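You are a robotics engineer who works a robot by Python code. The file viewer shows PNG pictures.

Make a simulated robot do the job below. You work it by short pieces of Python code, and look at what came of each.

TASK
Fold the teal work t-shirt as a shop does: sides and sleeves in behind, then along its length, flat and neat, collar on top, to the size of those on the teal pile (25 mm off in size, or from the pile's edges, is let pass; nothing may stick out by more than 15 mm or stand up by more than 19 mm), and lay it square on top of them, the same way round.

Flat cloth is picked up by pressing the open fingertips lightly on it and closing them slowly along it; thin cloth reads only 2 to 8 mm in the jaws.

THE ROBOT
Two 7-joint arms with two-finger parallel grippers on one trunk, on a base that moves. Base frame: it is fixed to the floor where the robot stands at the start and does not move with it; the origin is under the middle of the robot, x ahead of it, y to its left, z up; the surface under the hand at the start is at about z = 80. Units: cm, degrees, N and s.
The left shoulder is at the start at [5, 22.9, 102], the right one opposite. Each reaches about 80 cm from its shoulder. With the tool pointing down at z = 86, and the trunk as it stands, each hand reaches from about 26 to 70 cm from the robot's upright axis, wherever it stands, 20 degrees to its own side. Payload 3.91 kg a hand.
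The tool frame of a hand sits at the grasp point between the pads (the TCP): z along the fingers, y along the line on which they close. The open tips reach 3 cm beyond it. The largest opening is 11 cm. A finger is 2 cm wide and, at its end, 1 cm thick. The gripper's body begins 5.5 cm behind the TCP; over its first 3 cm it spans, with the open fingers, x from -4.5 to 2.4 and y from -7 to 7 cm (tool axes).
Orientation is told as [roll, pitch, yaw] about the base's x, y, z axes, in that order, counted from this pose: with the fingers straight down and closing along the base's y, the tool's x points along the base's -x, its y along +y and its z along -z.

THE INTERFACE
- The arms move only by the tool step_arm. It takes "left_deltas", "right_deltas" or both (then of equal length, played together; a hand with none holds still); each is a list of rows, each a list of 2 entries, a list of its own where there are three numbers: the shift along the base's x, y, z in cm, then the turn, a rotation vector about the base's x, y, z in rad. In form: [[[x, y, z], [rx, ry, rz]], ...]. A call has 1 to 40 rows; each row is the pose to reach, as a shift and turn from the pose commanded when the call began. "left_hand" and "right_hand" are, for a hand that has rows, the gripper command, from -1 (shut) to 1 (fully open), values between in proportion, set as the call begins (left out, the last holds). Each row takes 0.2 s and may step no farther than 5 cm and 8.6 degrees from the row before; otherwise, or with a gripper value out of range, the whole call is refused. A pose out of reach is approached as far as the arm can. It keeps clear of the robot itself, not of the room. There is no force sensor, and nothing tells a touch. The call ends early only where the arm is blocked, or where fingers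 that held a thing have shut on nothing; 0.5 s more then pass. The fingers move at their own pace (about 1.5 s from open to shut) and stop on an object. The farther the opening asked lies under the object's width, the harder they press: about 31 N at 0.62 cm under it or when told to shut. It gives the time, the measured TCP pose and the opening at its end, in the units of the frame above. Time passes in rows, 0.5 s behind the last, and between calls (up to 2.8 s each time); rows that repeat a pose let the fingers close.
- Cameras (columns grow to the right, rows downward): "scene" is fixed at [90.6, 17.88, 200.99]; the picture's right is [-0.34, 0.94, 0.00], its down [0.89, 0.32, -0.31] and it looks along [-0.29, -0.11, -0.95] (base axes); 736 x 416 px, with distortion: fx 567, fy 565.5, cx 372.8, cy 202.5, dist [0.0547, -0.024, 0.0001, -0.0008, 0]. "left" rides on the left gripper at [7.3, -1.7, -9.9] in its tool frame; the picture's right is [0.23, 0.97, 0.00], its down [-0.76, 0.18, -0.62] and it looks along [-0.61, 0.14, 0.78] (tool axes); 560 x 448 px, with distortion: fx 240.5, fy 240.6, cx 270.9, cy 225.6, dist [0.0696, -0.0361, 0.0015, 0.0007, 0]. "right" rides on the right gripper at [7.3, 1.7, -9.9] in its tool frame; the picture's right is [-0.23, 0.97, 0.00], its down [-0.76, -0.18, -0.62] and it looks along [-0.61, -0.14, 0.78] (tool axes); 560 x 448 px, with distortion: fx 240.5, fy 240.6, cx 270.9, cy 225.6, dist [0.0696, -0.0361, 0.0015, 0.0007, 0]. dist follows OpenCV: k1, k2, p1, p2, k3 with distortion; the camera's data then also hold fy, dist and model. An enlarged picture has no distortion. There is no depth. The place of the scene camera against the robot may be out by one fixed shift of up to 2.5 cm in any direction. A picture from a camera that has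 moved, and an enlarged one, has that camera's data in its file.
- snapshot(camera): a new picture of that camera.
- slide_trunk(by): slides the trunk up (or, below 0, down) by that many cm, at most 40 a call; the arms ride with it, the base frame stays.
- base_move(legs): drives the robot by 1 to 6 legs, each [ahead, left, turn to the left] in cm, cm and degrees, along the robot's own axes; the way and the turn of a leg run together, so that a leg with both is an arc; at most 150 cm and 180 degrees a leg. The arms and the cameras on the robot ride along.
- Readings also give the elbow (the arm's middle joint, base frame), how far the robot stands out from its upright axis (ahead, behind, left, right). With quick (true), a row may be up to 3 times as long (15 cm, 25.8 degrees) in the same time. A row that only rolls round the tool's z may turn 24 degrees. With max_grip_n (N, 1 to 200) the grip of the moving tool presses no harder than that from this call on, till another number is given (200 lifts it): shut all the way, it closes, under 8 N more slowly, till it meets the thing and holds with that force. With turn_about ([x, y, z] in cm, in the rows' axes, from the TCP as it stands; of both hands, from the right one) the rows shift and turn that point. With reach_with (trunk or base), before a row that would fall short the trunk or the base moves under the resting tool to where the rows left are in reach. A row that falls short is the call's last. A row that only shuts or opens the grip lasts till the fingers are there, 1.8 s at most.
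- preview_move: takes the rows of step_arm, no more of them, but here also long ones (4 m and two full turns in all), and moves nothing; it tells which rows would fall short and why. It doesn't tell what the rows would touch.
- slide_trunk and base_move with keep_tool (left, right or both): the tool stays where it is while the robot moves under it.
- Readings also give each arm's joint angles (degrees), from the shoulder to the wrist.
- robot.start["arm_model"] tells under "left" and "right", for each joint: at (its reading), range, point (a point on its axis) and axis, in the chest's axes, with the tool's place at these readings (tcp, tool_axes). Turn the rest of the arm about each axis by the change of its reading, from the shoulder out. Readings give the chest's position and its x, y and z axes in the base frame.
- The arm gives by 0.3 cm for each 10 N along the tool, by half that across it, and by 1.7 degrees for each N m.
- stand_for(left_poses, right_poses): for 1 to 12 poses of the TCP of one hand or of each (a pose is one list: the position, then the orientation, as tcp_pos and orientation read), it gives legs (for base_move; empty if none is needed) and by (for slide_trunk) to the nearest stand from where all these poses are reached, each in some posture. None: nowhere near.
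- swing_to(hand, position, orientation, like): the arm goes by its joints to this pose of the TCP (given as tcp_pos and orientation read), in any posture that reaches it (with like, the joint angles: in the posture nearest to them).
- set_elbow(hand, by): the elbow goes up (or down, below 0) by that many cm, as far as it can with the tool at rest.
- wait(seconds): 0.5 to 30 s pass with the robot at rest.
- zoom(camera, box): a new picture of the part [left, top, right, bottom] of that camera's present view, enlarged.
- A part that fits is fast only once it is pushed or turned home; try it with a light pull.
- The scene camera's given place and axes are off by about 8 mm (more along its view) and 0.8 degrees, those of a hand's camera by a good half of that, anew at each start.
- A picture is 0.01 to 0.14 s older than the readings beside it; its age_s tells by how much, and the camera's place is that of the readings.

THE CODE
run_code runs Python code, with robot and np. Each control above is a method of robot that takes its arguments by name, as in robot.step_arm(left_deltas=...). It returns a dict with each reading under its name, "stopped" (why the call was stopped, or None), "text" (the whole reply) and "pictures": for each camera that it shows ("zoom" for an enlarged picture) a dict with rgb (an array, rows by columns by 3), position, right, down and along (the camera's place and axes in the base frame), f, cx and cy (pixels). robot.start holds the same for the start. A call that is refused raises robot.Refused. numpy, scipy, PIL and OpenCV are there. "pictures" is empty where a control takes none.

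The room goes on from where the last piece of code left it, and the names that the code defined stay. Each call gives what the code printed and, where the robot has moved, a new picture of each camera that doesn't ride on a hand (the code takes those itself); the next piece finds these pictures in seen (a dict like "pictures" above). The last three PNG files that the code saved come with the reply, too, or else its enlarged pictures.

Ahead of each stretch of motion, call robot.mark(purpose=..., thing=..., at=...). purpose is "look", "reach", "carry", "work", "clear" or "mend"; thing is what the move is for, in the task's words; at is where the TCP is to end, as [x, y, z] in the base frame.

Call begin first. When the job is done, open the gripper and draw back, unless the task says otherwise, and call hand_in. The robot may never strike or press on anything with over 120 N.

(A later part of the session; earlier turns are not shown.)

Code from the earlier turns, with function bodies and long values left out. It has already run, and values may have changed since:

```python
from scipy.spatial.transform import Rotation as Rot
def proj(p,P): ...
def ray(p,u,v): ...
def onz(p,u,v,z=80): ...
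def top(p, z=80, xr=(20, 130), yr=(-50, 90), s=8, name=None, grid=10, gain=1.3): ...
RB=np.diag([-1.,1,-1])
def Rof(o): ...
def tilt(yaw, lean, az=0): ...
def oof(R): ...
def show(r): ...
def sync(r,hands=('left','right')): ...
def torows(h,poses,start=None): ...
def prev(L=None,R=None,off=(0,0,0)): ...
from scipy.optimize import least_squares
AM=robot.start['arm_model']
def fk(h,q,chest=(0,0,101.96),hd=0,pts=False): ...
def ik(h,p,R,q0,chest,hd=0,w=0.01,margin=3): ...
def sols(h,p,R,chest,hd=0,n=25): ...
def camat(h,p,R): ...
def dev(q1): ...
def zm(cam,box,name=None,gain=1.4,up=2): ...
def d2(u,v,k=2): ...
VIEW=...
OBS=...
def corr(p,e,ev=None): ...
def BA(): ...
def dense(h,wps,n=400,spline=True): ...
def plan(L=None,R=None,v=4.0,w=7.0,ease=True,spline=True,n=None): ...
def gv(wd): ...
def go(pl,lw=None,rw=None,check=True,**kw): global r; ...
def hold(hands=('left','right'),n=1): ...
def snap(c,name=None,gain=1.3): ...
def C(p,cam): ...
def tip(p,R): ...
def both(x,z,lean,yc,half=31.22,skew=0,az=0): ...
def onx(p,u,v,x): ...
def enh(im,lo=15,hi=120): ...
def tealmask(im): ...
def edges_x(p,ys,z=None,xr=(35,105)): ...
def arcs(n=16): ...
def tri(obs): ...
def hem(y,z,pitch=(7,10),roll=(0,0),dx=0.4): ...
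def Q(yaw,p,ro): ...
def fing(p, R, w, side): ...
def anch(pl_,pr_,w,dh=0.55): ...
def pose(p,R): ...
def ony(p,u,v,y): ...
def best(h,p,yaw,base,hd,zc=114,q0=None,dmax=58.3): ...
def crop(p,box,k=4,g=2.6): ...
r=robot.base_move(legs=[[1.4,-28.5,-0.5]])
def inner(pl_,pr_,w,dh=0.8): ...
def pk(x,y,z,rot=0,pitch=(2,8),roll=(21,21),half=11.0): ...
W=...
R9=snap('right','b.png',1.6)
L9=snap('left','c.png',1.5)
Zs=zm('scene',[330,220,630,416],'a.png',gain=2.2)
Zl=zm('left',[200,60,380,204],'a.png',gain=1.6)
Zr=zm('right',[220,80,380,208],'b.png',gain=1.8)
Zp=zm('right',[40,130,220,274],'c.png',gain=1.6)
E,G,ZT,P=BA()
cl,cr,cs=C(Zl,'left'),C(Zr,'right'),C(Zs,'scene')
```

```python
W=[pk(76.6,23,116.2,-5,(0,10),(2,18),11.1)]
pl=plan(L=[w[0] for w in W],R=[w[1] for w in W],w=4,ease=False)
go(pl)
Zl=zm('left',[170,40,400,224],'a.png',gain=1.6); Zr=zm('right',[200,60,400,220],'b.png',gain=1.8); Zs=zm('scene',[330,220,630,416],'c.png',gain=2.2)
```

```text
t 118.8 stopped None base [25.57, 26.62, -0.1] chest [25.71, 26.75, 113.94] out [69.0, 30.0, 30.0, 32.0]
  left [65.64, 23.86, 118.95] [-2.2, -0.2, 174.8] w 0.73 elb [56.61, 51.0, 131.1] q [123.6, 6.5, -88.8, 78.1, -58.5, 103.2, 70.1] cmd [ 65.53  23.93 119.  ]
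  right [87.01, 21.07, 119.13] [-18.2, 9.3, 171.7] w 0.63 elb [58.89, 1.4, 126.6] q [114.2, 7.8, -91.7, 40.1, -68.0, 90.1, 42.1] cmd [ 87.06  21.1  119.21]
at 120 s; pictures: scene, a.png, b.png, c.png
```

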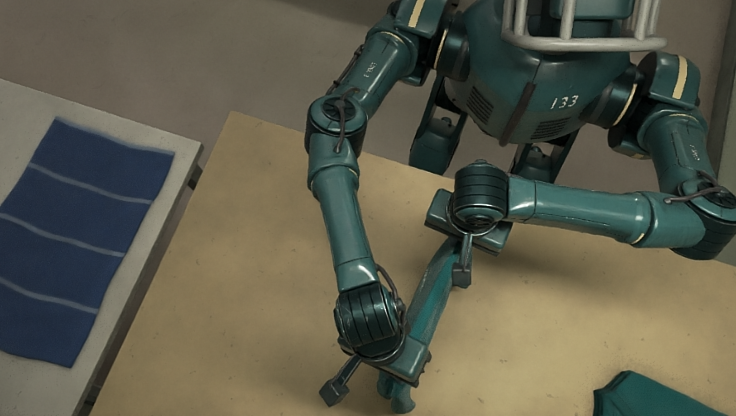

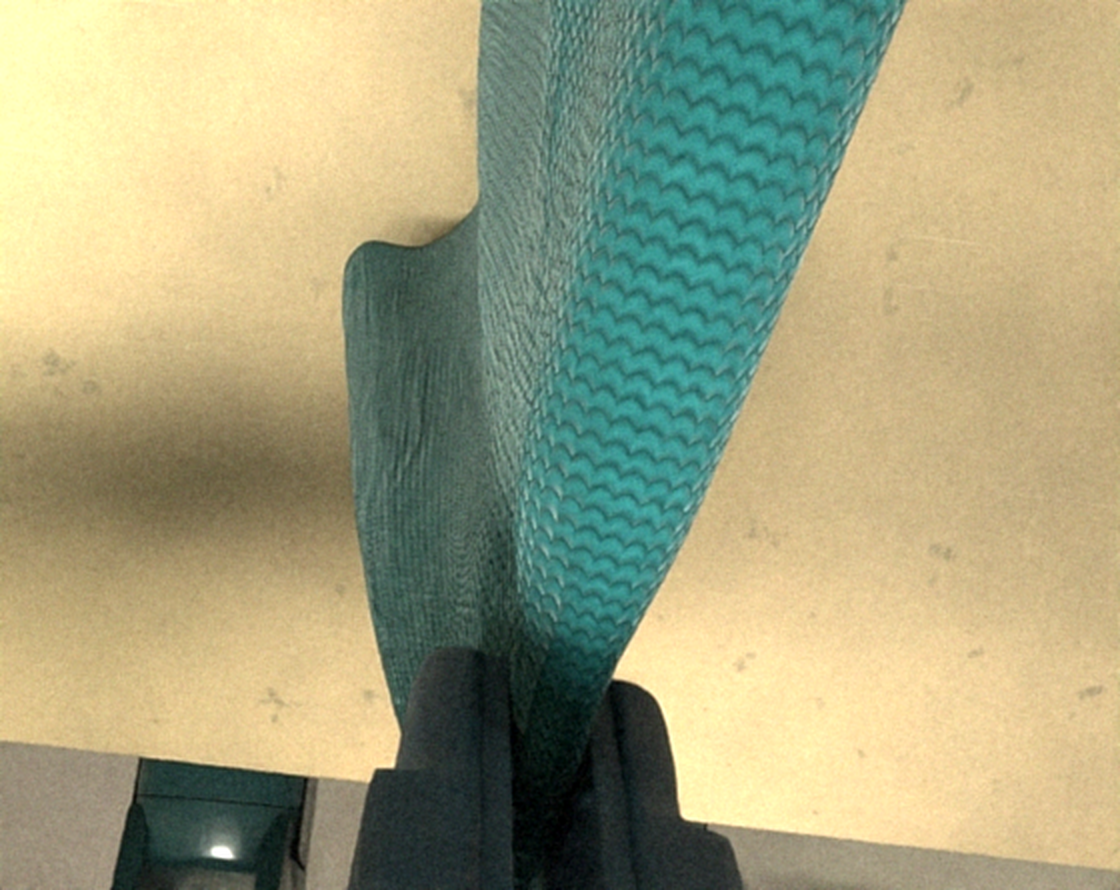

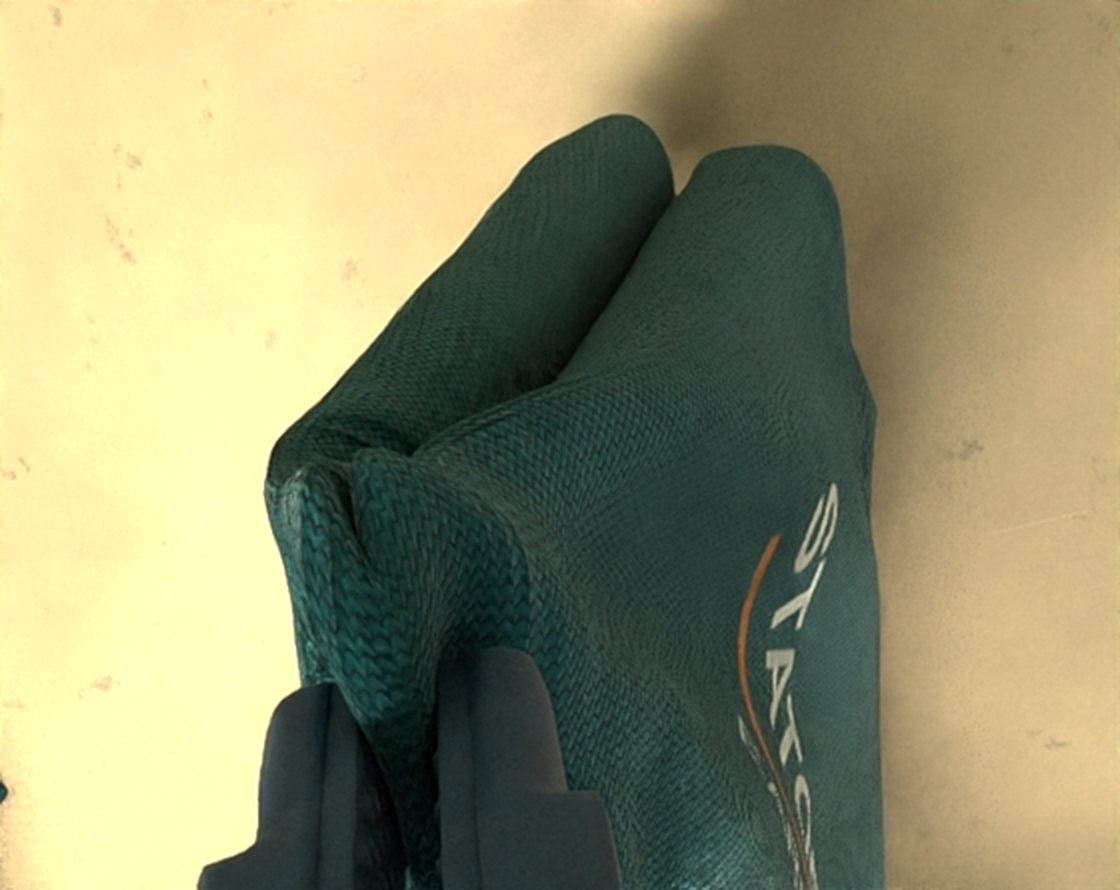

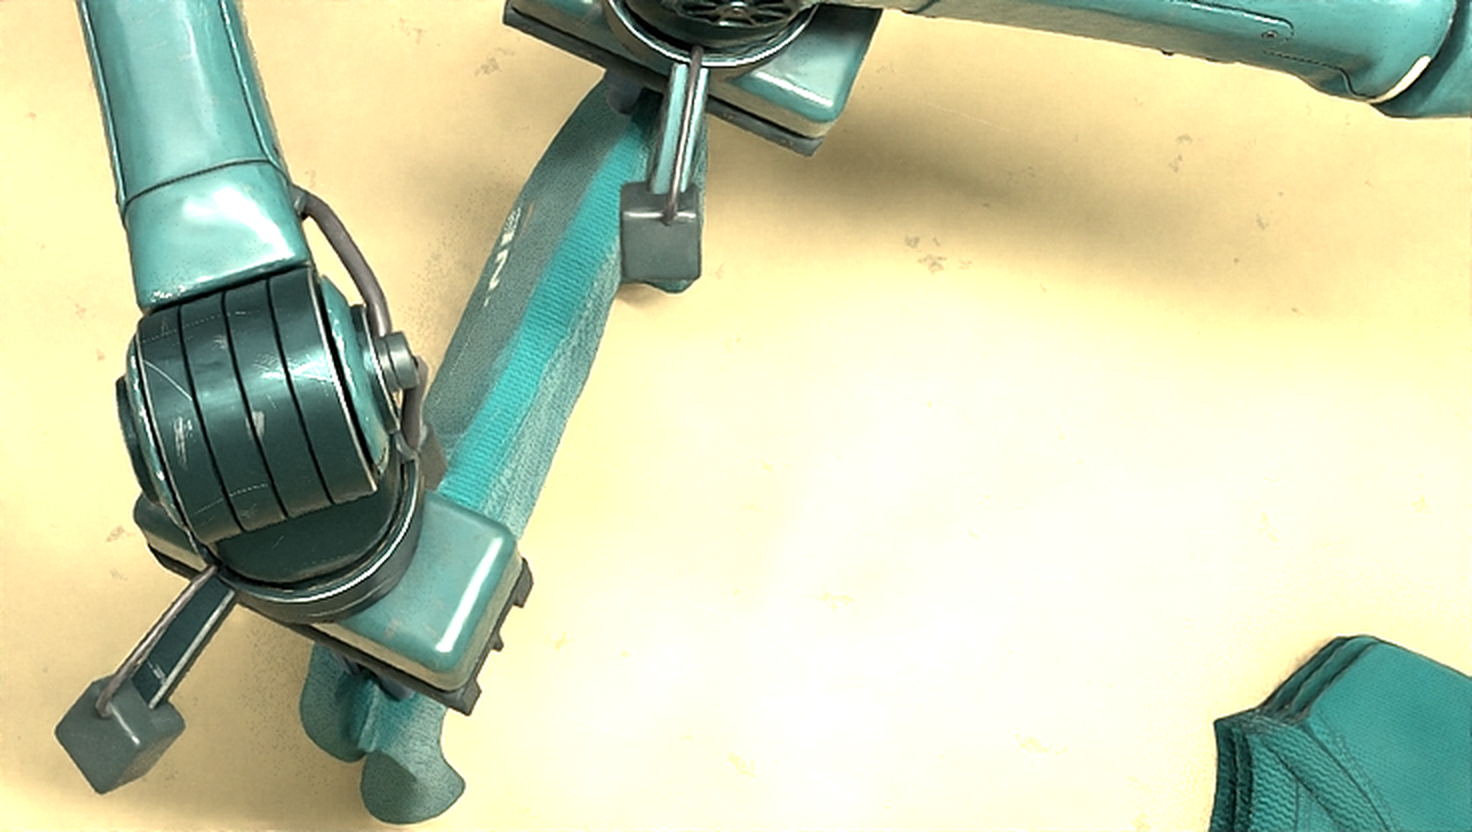

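```python
import inspect
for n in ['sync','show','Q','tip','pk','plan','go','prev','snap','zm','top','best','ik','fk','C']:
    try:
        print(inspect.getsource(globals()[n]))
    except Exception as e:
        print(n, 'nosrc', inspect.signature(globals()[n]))
show(r)
print({k:v for k,v in r.items() if k not in ('pictures','text')})
a=snap('scene','s0',1.0); b=snap('left','l0',1.3); c=snap('right','r0',1.3)
```

```text
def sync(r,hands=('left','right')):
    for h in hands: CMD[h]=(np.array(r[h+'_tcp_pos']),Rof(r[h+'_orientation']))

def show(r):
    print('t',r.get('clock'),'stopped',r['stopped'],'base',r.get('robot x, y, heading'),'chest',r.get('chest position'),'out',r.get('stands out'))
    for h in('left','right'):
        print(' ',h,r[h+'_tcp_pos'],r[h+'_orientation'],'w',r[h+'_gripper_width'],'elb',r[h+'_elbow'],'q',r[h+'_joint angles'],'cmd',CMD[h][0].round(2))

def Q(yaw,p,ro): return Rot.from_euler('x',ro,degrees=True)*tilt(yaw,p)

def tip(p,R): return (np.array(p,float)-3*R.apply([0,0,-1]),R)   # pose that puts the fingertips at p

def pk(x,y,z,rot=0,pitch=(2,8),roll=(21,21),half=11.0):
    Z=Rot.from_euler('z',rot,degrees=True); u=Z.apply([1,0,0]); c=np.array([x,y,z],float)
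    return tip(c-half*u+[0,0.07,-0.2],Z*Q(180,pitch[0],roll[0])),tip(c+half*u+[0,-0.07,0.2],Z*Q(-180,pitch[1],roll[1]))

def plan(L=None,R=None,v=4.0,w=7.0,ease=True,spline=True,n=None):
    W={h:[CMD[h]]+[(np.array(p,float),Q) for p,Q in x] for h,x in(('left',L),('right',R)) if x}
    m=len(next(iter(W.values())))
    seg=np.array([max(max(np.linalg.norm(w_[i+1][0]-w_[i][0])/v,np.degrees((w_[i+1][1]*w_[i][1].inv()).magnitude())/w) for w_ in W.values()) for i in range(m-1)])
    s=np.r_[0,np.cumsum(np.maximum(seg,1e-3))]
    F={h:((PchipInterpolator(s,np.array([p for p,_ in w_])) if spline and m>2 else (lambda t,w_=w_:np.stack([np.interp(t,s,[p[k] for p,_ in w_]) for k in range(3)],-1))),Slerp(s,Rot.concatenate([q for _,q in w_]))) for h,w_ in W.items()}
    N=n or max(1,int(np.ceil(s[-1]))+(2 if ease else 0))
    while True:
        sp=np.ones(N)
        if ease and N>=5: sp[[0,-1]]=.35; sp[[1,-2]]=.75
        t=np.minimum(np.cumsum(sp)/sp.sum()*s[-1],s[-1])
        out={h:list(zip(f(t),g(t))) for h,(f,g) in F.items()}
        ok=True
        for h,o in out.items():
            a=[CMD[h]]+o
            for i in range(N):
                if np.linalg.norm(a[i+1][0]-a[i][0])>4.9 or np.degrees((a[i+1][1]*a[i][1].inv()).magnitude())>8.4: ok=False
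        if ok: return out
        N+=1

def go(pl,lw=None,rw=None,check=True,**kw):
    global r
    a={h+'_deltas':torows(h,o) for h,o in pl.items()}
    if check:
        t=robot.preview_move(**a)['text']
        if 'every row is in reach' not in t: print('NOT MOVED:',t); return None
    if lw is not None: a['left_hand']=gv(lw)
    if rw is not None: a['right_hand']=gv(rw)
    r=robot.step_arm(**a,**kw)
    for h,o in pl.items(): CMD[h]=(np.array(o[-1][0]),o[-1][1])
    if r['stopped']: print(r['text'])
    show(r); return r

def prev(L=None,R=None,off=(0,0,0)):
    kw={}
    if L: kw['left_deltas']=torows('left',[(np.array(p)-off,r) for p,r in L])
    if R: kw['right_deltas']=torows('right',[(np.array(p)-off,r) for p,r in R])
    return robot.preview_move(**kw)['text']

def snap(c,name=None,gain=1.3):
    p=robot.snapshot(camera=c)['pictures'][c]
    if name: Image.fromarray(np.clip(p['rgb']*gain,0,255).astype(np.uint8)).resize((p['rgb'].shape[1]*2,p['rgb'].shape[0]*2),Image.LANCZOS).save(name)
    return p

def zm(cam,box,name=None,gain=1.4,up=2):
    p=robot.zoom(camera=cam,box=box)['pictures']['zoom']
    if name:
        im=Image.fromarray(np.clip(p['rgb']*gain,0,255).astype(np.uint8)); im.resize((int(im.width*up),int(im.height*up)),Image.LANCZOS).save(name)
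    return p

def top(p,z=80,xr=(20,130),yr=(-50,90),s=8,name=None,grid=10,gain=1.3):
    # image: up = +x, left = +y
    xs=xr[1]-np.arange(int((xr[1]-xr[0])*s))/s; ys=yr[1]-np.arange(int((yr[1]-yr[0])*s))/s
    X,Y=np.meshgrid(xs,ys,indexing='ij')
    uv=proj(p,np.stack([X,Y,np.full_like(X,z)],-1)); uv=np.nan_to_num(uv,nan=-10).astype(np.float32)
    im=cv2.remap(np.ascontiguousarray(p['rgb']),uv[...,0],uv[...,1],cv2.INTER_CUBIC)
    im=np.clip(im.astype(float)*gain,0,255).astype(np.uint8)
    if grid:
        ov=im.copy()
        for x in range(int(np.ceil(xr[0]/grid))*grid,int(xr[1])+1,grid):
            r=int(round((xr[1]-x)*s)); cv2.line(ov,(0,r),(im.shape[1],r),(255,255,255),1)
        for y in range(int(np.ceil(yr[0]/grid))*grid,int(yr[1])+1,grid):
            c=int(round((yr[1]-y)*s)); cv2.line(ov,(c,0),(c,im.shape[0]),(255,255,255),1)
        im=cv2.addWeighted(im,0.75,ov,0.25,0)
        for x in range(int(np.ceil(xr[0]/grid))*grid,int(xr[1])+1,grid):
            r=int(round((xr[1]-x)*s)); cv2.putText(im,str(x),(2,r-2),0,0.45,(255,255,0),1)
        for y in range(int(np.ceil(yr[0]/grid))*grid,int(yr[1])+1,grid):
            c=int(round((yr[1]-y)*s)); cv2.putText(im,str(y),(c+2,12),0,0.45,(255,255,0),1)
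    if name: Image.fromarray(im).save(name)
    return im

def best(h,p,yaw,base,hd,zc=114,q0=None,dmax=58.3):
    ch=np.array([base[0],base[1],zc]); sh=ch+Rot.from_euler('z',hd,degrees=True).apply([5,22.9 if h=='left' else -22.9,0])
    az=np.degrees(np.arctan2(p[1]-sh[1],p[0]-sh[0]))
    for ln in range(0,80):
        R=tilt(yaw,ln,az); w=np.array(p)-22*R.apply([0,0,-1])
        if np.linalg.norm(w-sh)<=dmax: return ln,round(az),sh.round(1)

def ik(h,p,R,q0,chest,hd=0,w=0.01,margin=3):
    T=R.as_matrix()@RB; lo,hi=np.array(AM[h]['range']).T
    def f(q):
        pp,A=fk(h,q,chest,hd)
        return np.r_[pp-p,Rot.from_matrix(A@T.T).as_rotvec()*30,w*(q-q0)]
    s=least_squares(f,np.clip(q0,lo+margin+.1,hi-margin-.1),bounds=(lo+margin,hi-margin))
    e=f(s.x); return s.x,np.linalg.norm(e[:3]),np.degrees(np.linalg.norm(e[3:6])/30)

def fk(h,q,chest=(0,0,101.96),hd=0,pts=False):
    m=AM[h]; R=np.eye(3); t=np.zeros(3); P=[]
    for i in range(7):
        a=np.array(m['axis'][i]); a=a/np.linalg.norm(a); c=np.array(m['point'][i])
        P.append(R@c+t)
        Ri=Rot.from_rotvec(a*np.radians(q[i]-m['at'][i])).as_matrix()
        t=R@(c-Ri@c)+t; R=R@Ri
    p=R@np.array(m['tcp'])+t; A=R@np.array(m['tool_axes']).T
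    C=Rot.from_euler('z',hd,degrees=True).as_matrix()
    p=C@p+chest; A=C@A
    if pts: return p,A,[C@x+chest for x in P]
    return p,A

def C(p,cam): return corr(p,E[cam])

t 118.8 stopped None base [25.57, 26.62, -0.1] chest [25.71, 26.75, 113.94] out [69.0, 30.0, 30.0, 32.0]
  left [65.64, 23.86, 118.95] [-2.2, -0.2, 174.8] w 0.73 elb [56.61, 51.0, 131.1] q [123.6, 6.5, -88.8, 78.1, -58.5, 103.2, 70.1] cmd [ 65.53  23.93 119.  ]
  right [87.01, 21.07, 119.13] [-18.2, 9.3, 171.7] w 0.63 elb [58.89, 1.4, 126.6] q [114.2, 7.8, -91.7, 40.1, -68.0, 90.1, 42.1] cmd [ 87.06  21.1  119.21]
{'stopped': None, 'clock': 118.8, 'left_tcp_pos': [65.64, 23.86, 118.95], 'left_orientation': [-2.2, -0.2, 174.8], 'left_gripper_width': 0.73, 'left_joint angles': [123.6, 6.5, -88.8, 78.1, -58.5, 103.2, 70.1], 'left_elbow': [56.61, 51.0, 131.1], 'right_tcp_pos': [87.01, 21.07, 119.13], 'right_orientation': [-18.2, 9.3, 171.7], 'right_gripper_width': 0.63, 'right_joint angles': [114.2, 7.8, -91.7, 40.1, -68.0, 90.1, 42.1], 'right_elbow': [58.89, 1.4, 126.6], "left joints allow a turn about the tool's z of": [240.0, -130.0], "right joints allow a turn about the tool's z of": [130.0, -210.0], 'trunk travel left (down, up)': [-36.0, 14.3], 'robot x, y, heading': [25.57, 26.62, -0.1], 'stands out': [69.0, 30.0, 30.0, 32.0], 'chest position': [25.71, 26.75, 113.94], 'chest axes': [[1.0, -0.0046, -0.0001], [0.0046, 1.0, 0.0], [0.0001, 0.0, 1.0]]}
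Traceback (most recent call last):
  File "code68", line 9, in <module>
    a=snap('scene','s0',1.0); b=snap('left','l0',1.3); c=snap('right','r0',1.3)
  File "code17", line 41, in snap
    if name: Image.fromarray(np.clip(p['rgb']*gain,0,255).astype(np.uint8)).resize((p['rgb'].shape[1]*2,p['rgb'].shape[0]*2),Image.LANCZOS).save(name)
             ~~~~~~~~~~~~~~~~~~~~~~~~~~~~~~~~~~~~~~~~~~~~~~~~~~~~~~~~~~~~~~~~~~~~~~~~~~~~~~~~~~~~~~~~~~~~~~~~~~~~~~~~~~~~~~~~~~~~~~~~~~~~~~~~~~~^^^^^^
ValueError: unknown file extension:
at 120 s; pictures: none, as the robot has not moved
```

```python
a=snap('scene','s0.png',1.0); b=snap('left','l0.png',1.3); c=snap('right','r0.png',1.3)
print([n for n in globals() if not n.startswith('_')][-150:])
```

```text
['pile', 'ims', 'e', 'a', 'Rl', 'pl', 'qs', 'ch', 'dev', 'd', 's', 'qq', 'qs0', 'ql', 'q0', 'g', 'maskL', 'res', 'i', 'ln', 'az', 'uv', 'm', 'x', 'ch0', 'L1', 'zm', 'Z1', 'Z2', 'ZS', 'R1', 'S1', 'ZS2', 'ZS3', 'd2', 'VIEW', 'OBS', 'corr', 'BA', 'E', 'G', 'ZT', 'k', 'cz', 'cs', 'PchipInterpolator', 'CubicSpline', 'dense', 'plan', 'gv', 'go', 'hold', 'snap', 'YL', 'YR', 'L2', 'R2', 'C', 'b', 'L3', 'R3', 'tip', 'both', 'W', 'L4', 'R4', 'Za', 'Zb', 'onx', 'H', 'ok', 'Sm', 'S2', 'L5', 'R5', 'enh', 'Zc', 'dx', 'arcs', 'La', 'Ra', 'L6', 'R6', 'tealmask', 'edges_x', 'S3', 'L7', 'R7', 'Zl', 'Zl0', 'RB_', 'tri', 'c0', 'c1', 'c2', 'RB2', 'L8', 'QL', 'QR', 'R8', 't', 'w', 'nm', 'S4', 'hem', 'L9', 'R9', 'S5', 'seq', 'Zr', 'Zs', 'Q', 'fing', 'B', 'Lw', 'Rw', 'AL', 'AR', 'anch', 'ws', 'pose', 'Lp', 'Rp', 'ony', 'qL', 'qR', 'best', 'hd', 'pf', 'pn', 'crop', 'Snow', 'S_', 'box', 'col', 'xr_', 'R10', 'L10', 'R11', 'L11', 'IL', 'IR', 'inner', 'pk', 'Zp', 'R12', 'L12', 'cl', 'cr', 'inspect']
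at 120 s; pictures: s0.png, l0.png, r0.png
```

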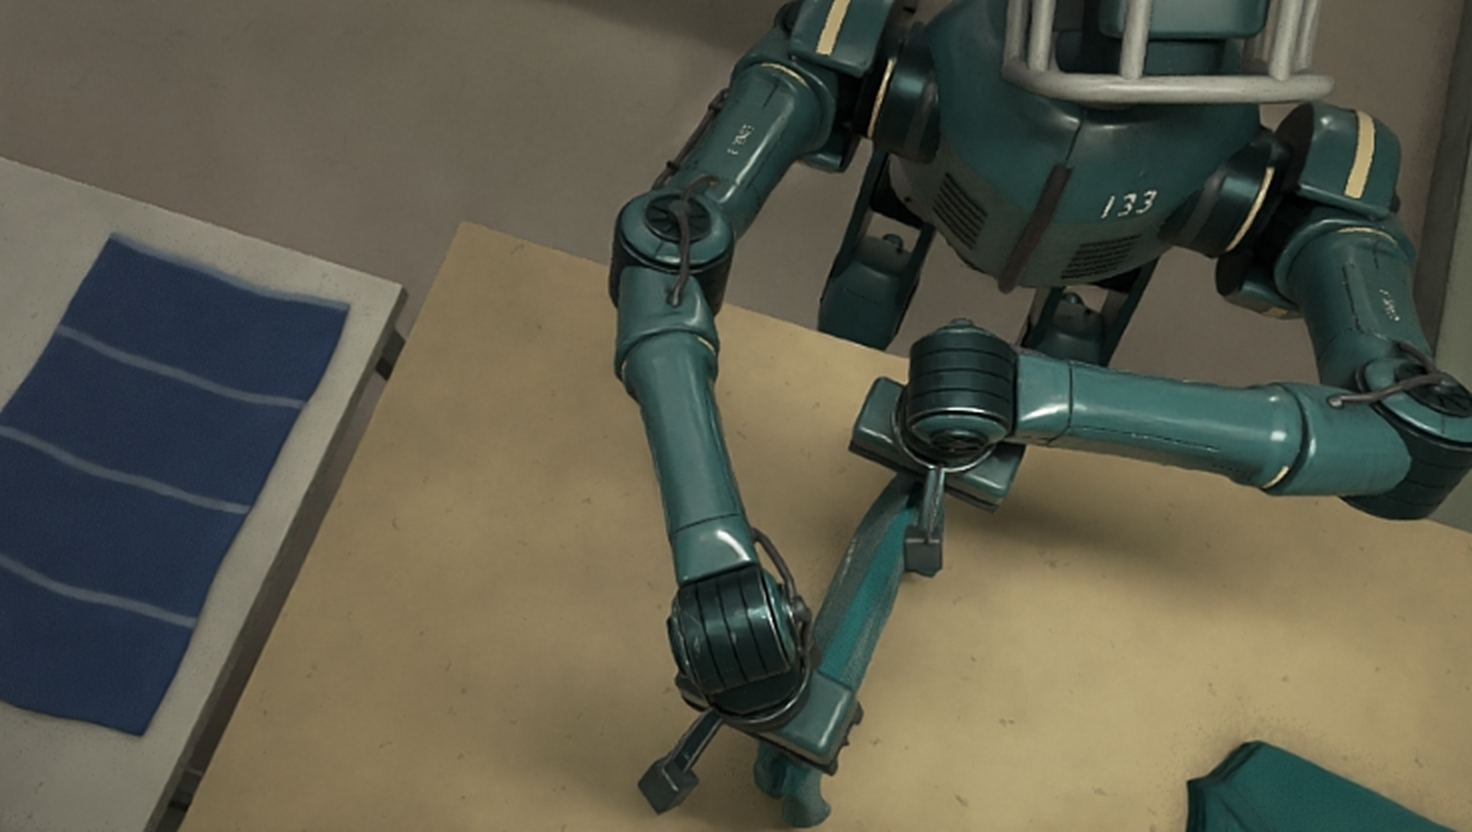

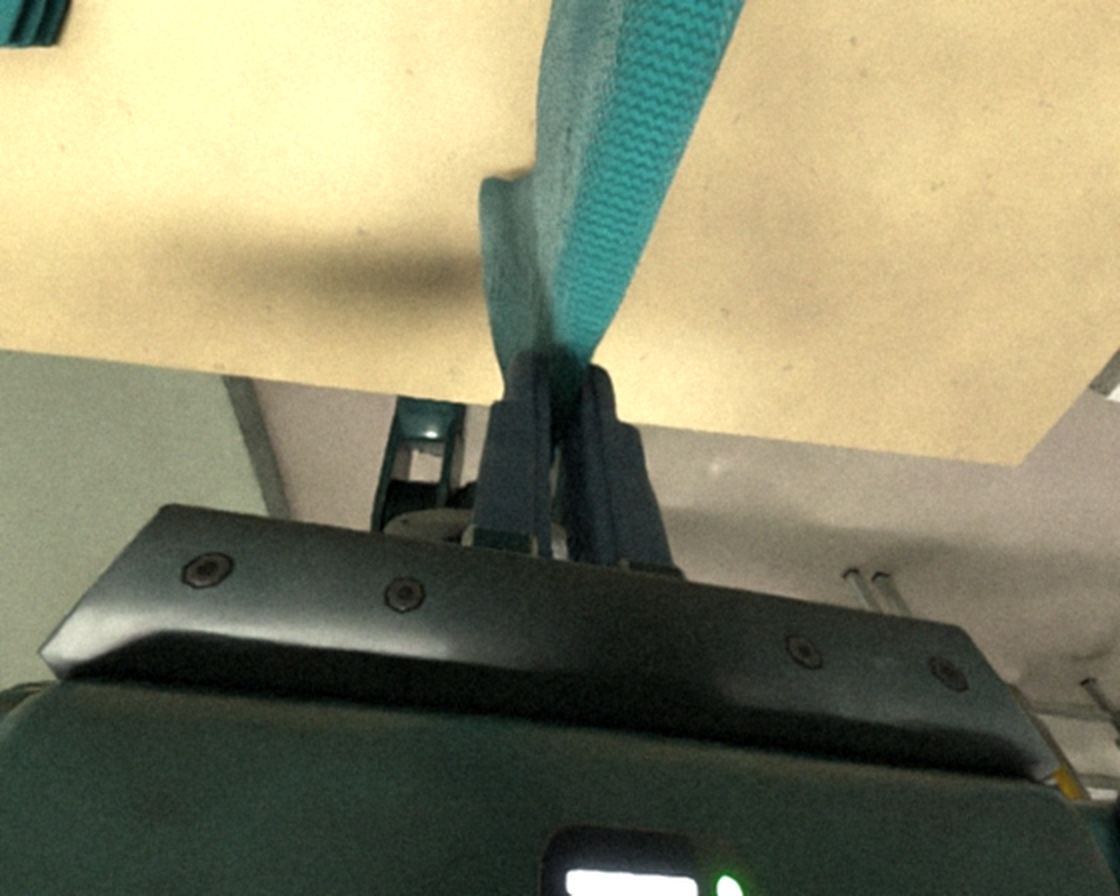

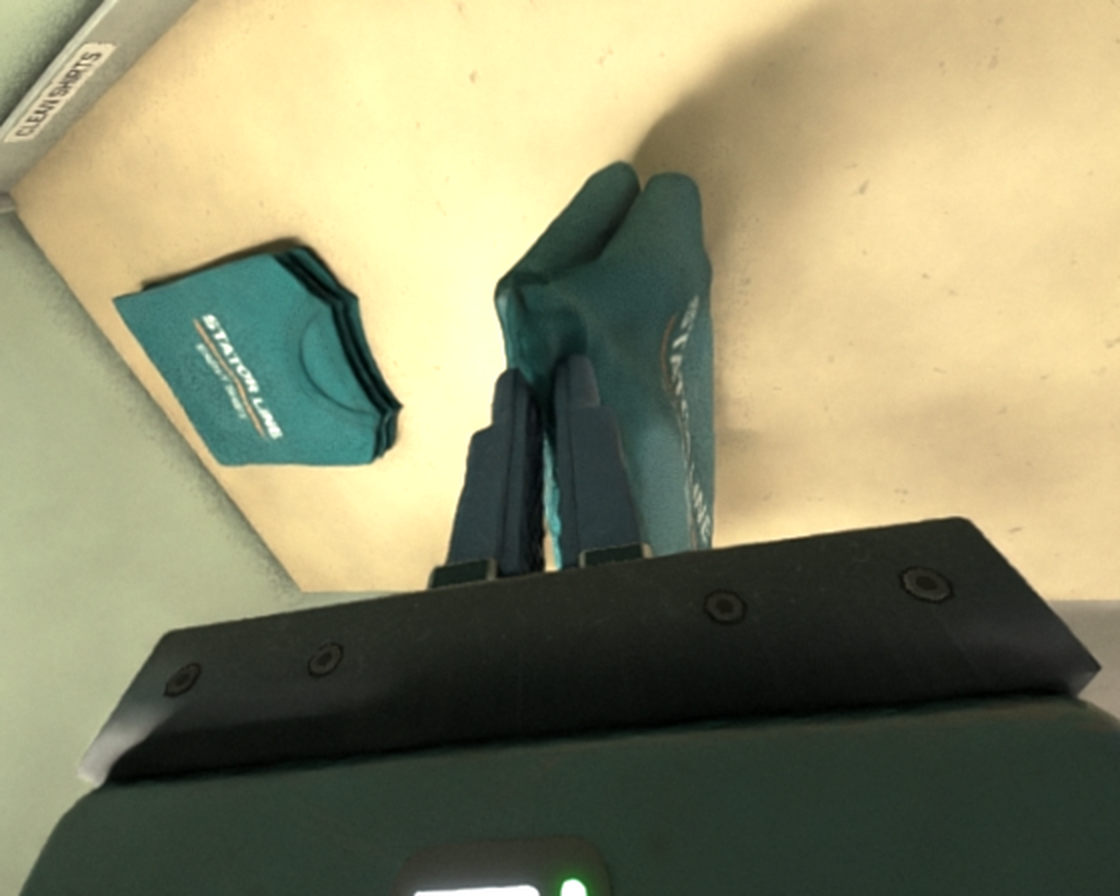

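```python
print(robot.start.get('stands out'), [ (h,AM[h]['range']) for h in AM])
def ax(y): return 84.3+(y-78)*np.tan(np.radians(5))
def rel(pose,base,hd):
    # pose as it would be for the present stand, if the robot stood at base,hd
    b0=np.array(r['robot x, y, heading']); Z=Rot.from_euler('z',b0[2]-hd,degrees=True)
    p,R=pose; return (Z.apply(np.array(p)-[base[0],base[1],0])+[b0[0],b0[1],0],Z*R)
def chain(items,zc=113.94):
    q={h:np.array(r[h+'_joint angles']) for h in('left','right')}
    for (Lp,Rp),b,hd in items:
        s=f'b {np.round(b,1)} {hd:5.1f} '
        for h,(p,R) in(('left',Lp),('right',Rp)):
            ch=np.array([b[0],b[1],zc]); q[h],ep,er=ik(h,p,R,q[h],ch,hd)
            _,_,P_=fk(h,q[h],ch,hd,True)
            s+=f'| {h[0]} {np.round(p,0)} e {ep:.1f} {er:.1f} q {np.round(q[h]).astype(int)} elb {P_[3].round(0)} '
        print(s)
np.set_printoptions(linewidth=250,suppress=True)
b1=(31,58.6); b2=(25,71); h2=36
items=[(pk(ax(55),55,116.2,-5,(0,10),(2,18),11.1),b1,0),
(pk(ax(62),62,110.5,-5,(0,16),(0,18),11.1),b1,0),
(pk(ax(69),69,105,-5,(0,22),(0,20),11.1),b1,0),
(pk(ax(75),75,100.3,-5,(0,28),(0,22),11.1),b1,0)]
for f in(.33,.66,1): items.append((items[3][0],np.array(b1)*(1-f)+np.array(b2)*f,h2*f))
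items+=[(pk(ax(84),84,93.5,-5,(2,22),(0,14),11.1),b2,h2),(pk(ax(93),93,87.3,-5,(8,20),(0,10),11.1),b2,h2)]
chain(items)
```

```text
[45.0, 30.0, 54.0, 40.0] [('left', [[-66.0, 170.0], [-23.0, 147.0], [-147.0, 147.0], [2.0, 144.0], [-164.0, 164.0], [-115.0, 115.0], [-172.0, 172.0]]), ('right', [[-66.0, 170.0], [-23.0, 147.0], [-147.0, 147.0], [2.0, 144.0], [-164.0, 164.0], [-115.0, 115.0], [-172.0, 172.0]])]
b [31.  58.6]   0.0 | l [ 71.  56. 119.] e 0.0 0.0 q [124   6 -89  78 -59 103  70] elb [ 62.  83. 131.] | r [ 93.  53. 119.] e 0.0 0.0 q [114   7 -92  38 -68  90  41] elb [ 64.  34. 127.] 
b [31.  58.6]   0.0 | l [ 72.  63. 113.] e 0.0 0.0 q [118  22 -91  95 -63  97  69] elb [ 62.  91. 128.] | r [ 93.  60. 113.] e 0.0 0.0 q [110   4 -95  48 -74  77  52] elb [ 65.  36. 125.] 
b [31.  58.6]   0.0 | l [ 72.  70. 108.] e 0.0 0.0 q [114  35 -95 105 -69  93  65] elb [ 60.  97. 125.] | r [ 93.  67. 108.] e 0.0 0.0 q [106  -3 -99  49 -81  65  62] elb [ 66.  39. 122.] 
b [31.  58.6]   0.0 | l [ 73.  76. 103.] e 0.0 0.0 q [110  45 -99 110 -75  90  59] elb [ 58. 102. 122.] | r [ 94.  73. 103.] e 0.0 0.0 q [ 101  -12 -104   45  -88   56   71] elb [ 65.  44. 119.] 
b [29.  62.7]  11.9 | l [ 73.  76. 103.] e 0.0 0.0 q [107  20 -97  91 -74  89  53] elb [ 55. 100. 122.] | r [ 94.  73. 103.] e 0.0 0.0 q [ 106   14 -108   68  -92   54   81] elb [ 69.  42. 122.] 
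b [27.  66.8]  23.8 | l [ 73.  76. 103.] e 0.0 0.0 q [105  -6 -95  67 -74  90  43] elb [ 52.  97. 122.] | r [ 94.  73. 103.] e 0.0 0.0 q [ 111   38 -113   84  -97   55   85] elb [ 70.  41. 122.] 
b [25. 71.]  36.0 | l [ 73.  76. 103.] e 4.1 4.9 q [103 -20 -90  59 -78  87  38] elb [ 45.  99. 120.] | r [ 94.  73. 103.] e 0.0 0.0 q [ 116   65 -116   96 -102   59   82] elb [ 70.  41. 120.] 
b [25 71]  36.0 | l [74. 85. 96.] e 0.3 0.4 q [ 93 -20 -92  47 -87  88  26] elb [ 46.  99. 115.] | r [95. 82. 96.] e 0.0 0.0 q [ 104   44 -115   76  -95   59   80] elb [ 73.  53. 119.] 
b [25 71]  36.0 | l [74. 94. 90.] e 0.0 0.0 q [ 87  -8 -95  54 -93  77  21] elb [ 44. 105. 112.] | r [96. 92. 90.] e 0.0 0.0 q [  92   22 -112   47  -90   60   72] elb [ 72.  65. 114.]
at 120 s; pictures: none, as the robot has not moved
```

```python
def minlean(h,tp,yaw,b,hd,roll,dmax=58.0):
    ch=np.array([b[0],b[1],113.94]); sh=ch+Rot.from_euler('z',hd,degrees=True).apply([5,22.9 if h=='left' else -22.9,0])
    for p in range(0,60):
        R=Rot.from_euler('z',-5,degrees=True)*Q(yaw,p,roll); w=np.array(tp)-22*R.apply([0,0,-1])
        if np.linalg.norm(w-sh)<=dmax: return p
for b2,h2 in[((28,72),20),((28,72),25),((27.5,72),30),((27,70),28),((27,74),25),((27,74),30)]:
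    print(b2,h2,'far pitch for roll 0,5,10,15:',[minlean('right',(96.6,92,87.3),-180,b2,h2,ro) for ro in(0,5,10,15)],'near',[minlean('left',(74.5,94,87),180,b2,h2,ro) for ro in(-10,0)])
    chain([(pk(ax(76),76,99.5,-5,(0,24),(0,20),11.1),b2,h2),(pk(ax(93),93,87.3,-5,(4,24),(0,8),11.1),b2,h2)])
for y,z in((62,110.5),(69,105),(76,99.5)):
    print(y,[minlean('right',(ax(y)+11,y-1,z),-180,b1,0,ro) for ro in(15,20,25,30,35)])
```

```text
(28, 72) 20 far pitch for roll 0,5,10,15: [55, 44, 36, 30] near [0, 0]
b [28 72]  20.0 | l [ 73.  77. 102.] e 0.0 0.0 q [106  -6 -98  71 -72  87  50] elb [ 54. 101. 122.] | r [ 94.  74. 102.] e 0.0 0.1 q [ 103   40 -101   83  -97   62   76] elb [ 70.  43. 119.] 
b [28 72]  20.0 | l [74. 94. 90.] e 0.0 0.0 q [  96   18 -108   83  -84   72   39] elb [ 50. 113. 117.] | r [95. 92. 90.] e 0.1 0.1 q [  86   -7 -103   24  -97   62   63] elb [ 67.  68. 112.] 
(28, 72) 25 far pitch for roll 0,5,10,15: [37, 31, 25, 20] near [0, 0]
b [28 72]  25.0 | l [ 73.  77. 102.] e 0.0 0.0 q [106 -13 -97  64 -71  87  46] elb [ 53.  99. 122.] | r [ 94.  74. 102.] e 0.0 0.1 q [ 103   48 -101   89  -99   64   78] elb [ 71.  43. 119.] 
b [28 72]  25.0 | l [74. 94. 90.] e 0.0 0.0 q [  96   10 -108   76  -83   72   35] elb [ 49. 111. 116.] | r [95. 92. 90.] e 0.0 0.0 q [  88    6 -104   41 -101   63   73] elb [ 71.  65. 113.] 
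(27.5, 72) 30 far pitch for roll 0,5,10,15: [29, 23, 18, 14] near [0, 0]
b [27.5 72. ]  30.0 | l [ 73.  77. 102.] e 0.2 0.2 q [103 -20 -93  56 -76  91  41] elb [ 51.  97. 120.] | r [ 94.  74. 102.] e 0.0 0.1 q [ 104   56 -101   93 -100   65   79] elb [ 72.  42. 118.] 
b [27.5 72. ]  30.0 | l [74. 94. 90.] e 0.0 0.0 q [  92    2 -102   68  -86   76   30] elb [ 48. 109. 114.] | r [95. 92. 90.] e 0.0 0.0 q [  89   15 -104   50 -103   64   78] elb [ 73.  64. 113.] 
(27, 70) 28 far pitch for roll 0,5,10,15: [44, 36, 29, 24] near [0, 0]
b [27 70]  28.0 | l [ 73.  77. 102.] e 0.0 0.0 q [106 -15 -97  59 -71  88  40] elb [ 50.  97. 122.] | r [ 94.  74. 102.] e 0.0 0.1 q [ 103   49 -101   87  -99   64   79] elb [ 71.  43. 119.] 
b [27 70]  28.0 | l [74. 94. 90.] e 0.0 0.0 q [  95    6 -107   69  -81   73   28] elb [ 47. 108. 116.] | r [95. 92. 90.] e 0.1 0.1 q [  88    5 -104   35 -100   63   71] elb [ 70.  66. 112.] 
(27, 74) 25 far pitch for roll 0,5,10,15: [34, 28, 23, 19] near [0, 0]
b [27 74]  25.0 | l [ 73.  77. 102.] e 0.0 0.0 q [106 -18 -98  58 -70  88  44] elb [ 52.  98. 122.] | r [ 94.  74. 102.] e 0.0 0.1 q [ 103   51 -101   88  -98   63   75] elb [ 70.  44. 118.] 
b [27 74]  25.0 | l [74. 94. 90.] e 0.0 0.0 q [  96    6 -108   73  -82   72   35] elb [ 49. 111. 116.] | r [95. 92. 90.] e 0.0 0.0 q [  89    9 -105   44 -100   62   72] elb [ 70.  66. 113.] 
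(27, 74) 30 far pitch for roll 0,5,10,15: [24, 20, 15, 11] near [0, 0]
b [27 74]  30.0 | l [ 73.  77. 102.] e 1.4 1.7 q [102 -20 -90  58 -78  90  43] elb [ 50.  99. 120.] | r [ 94.  74. 102.] e 0.0 0.1 q [ 104   59 -101   93 -100   65   76] elb [ 70.  43. 118.] 
b [27 74]  30.0 | l [74. 94. 90.] e 0.0 0.0 q [  90   -1 -100   66  -88   77   31] elb [ 48. 110. 114.] | r [95. 92. 90.] e 0.0 0.0 q [  90   19 -105   54 -103   63   78] elb [ 73.  64. 113.] 
62 [16, 13, 11, 8, 6]
69 [23, 19, 16, 13, 10]
76 [38, 33, 28, 24, 20]
at 120 s; pictures: none, as the robot has not moved
```

```python
def ik_el(h,p,R,q0,chest,hd,ez):
    T=R.as_matrix()@RB; lo,hi=np.array(AM[h]['range']).T
    def f(q):
        pp,A,P_=fk(h,q,chest,hd,True)
        return np.r_[(pp-p)*3,Rot.from_matrix(A@T.T).as_rotvec()*90,0.3*(P_[3][2]-ez),0.001*(q-q0)]
    s=least_squares(f,np.clip(q0,lo+3.1,hi-3.1),bounds=(lo+3,hi-3)); pp,A,P_=fk(h,s.x,chest,hd,True)
    return s.x.round(0),P_[3].round(1),np.linalg.norm(pp-p).round(2)
q0=np.array([96,6,-108,73,-82,72,35.])
for b2,h2 in[((27.5,72),30),((25,71),32),((24,70.5),33)]:
    ch=np.array([*b2,113.94]); print(b2,h2)
    for nm,ps in(('mid',pk(ax(76),76,99.5,-5,(0,24),(0,20),11.1)),('end',pk(ax(93),93,87.3,-5,(0,24),(0,8),11.1))):
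        for ez in(115,120,124,128,132):
            print('  ',nm,ez,ik_el('left',*ps[0],q0,ch,h2,ez))
```

```text
(27.5, 72) 30
   mid 115 (array([ 97., -20., -83.,  56., -87.,  97.,  42.]), array([ 51.1,  97.6, 117.4]), np.float64(0.24))
   mid 120 (array([102., -20., -91.,  56., -78.,  92.,  41.]), array([ 50.7,  97.4, 119.8]), np.float64(0.17))
   mid 124 (array([106., -20., -97.,  56., -71.,  88.,  40.]), array([ 50.4,  97.2, 121.5]), np.float64(0.24))
   mid 128 (array([ 108.,  -20., -100.,   57.,  -67.,   86.,   40.]), array([ 50.1,  97.1, 122.6]), np.float64(0.34))
   mid 132 (array([ 110.,  -20., -103.,   58.,  -64.,   84.,   39.]), array([ 49.9,  97. , 123.3]), np.float64(0.44))
   end 115 (array([  93.,   -1., -105.,   62.,  -80.,   78.,   26.]), array([ 48.4, 107.7, 115. ]), np.float64(0.0))
   end 120 (array([ 104.,   -6., -125.,   62.,  -59.,   67.,   22.]), array([ 48.8, 105.2, 120. ]), np.float64(0.0))
   end 124 (array([ 112.,  -14., -144.,   62.,  -34.,   58.,   12.]), array([ 49.2, 100.7, 123.7]), np.float64(0.0))
   end 128 (array([ 112.,  -14., -144.,   62.,  -34.,   58.,   12.]), array([ 49.1, 100.7, 123.8]), np.float64(0.05))
   end 132 (array([ 113.,  -14., -144.,   62.,  -34.,   57.,   12.]), array([ 49.1, 100.7, 123.9]), np.float64(0.09))
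(25, 71) 32
   mid 115 (array([100., -20., -89.,  54., -81.,  91.,  37.]), array([ 47.5,  97.3, 118.8]), np.float64(1.92))
   mid 120 (array([101., -20., -90.,  54., -80.,  91.,  37.]), array([ 47.4,  97.3, 119.3]), np.float64(1.92))
   mid 124 (array([102., -20., -92.,  54., -78.,  90.,  37.]), array([ 47.3,  97.2, 119.7]), np.float64(1.92))
   mid 128 (array([103., -20., -93.,  54., -76.,  89.,  37.]), array([ 47.3,  97.2, 120.1]), np.float64(1.93))
   mid 132 (array([103., -20., -94.,  54., -75.,  88.,  37.]), array([ 47.2,  97.2, 120.4]), np.float64(1.94))
   end 115 (array([  93.,  -10., -110.,   46.,  -73.,   78.,   17.]), array([ 46.5, 103.1, 115. ]), np.float64(0.0))
   end 120 (array([ 105.,  -18., -142.,   46.,  -36.,   66.,    8.]), array([ 47.,  99., 120.]), np.float64(0.0))
   end 124 (array([ 106.,  -19., -144.,   47.,  -33.,   65.,    7.]), array([ 47. ,  98.6, 120.3]), np.float64(0.05))
   end 128 (array([ 106.,  -19., -144.,   47.,  -33.,   65.,    7.]), array([ 47. ,  98.7, 120.5]), np.float64(0.11))
   end 132 (array([ 106.,  -19., -144.,   47.,  -33.,   64.,    7.]), array([ 46.9,  98.7, 120.6]), np.float64(0.16))
(24, 70.5) 33
   mid 115 (array([100., -20., -89.,  53., -81.,  90.,  35.]), array([ 46. ,  97.2, 118.9]), np.float64(2.7))
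   mid 120 (array([101., -20., -90.,  53., -80.,  90.,  35.]), array([ 46. ,  97.2, 119.2]), np.float64(2.7))
   mid 124 (array([101., -20., -91.,  53., -79.,  89.,  35.]), array([ 45.9,  97.2, 119.5]), np.float64(2.7))
   mid 128 (array([102., -20., -92.,  53., -78.,  89.,  35.]), array([ 45.9,  97.1, 119.8]), np.float64(2.7))
   mid 132 (array([103., -20., -93.,  53., -76.,  88.,  35.]), array([ 45.8,  97.1, 120. ]), np.float64(2.71))
   end 115 (array([  94.,  -15., -116.,   37.,  -66.,   77.,   11.]), array([ 45.7, 100.3, 115. ]), np.float64(0.0))
   end 120 (array([ 101.,  -20., -139.,   38.,  -39.,   70.,    5.]), array([ 46. ,  98. , 117.9]), np.float64(0.05))
   end 124 (array([ 102.,  -20., -140.,   39.,  -38.,   69.,    5.]), array([ 46. ,  98. , 118.2]), np.float64(0.13))
   end 128 (array([ 102.,  -20., -141.,   39.,  -37.,   69.,    5.]), array([ 45.9,  98. , 118.4]), np.float64(0.21))
   end 132 (array([ 103.,  -20., -142.,   40.,  -36.,   68.,    5.]), array([ 45.9,  98. , 118.7]), np.float64(0.29))
at 120 s; pictures: none, as the robot has not moved
```

```python
robot.mark(purpose='carry',thing='teal work t-shirt',at=[71.1,55.9,119.0])
r=robot.base_move(legs=[[5.3,32.0,0.1]]); sync(r); show(r)
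if r['stopped']: print(r['text'])
S13=snap('scene','s0.png',1.0); L13=snap('left','l0.png',1.3); R13=snap('right','r0.png',1.3)
```

```text
t 126.4 stopped stopped in leg 1: the robot was blocked (the scanner: something stands in the base's way); the commanded pose is now the measured one base [29.7, 51.26, -0.5] chest [29.86, 50.88, 113.96] out [69.0, 30.0, 30.0, 32.0]
  left [69.81, 48.07, 118.96] [-2.1, -0.1, 174.9] w 0.73 elb [60.8, 75.2, 131.11] q [123.6, 6.5, -88.7, 78.1, -58.5, 103.2, 70.1] cmd [ 69.81  48.07 118.96]
  right [91.19, 45.25, 119.14] [-18.2, 9.4, 171.8] w 0.63 elb [62.99, 25.59, 126.59] q [114.2, 7.9, -91.7, 40.2, -68.1, 90.1, 42.1] cmd [ 91.19  45.25 119.14]
clock: 126.4
left_tcp_pos: [69.81, 48.07, 118.96]
left_orientation: [-2.1, -0.1, 174.9]
left_gripper_width: 0.73
left_joint angles: [123.6, 6.5, -88.7, 78.1, -58.5, 103.2, 70.1]
left_elbow: [60.8, 75.2, 131.11]
right_tcp_pos: [91.19, 45.25, 119.14]
right_orientation: [-18.2, 9.4, 171.8]
right_gripper_width: 0.63
right_joint angles: [114.2, 7.9, -91.7, 40.2, -68.1, 90.1, 42.1]
right_elbow: [62.99, 25.59, 126.59]
trunk travel left (down, up): [-35.9, 14.4]
robot x, y, heading: [29.7, 51.26, -0.5]
stands out: [69.0, 30.0, 30.0, 32.0]
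chest position: [29.86, 50.88, 113.96]
chest axes: [[1.0, -0.0034, -0.0001], [0.0034, 1.0, 0.0], [0.0001, 0.0, 1.0]]
stopped in leg 1: the robot was blocked (the scanner: something stands in the base's way); the commanded pose is now the measured one
at 126 s; pictures: scene, s0.png, l0.png, r0.png
```

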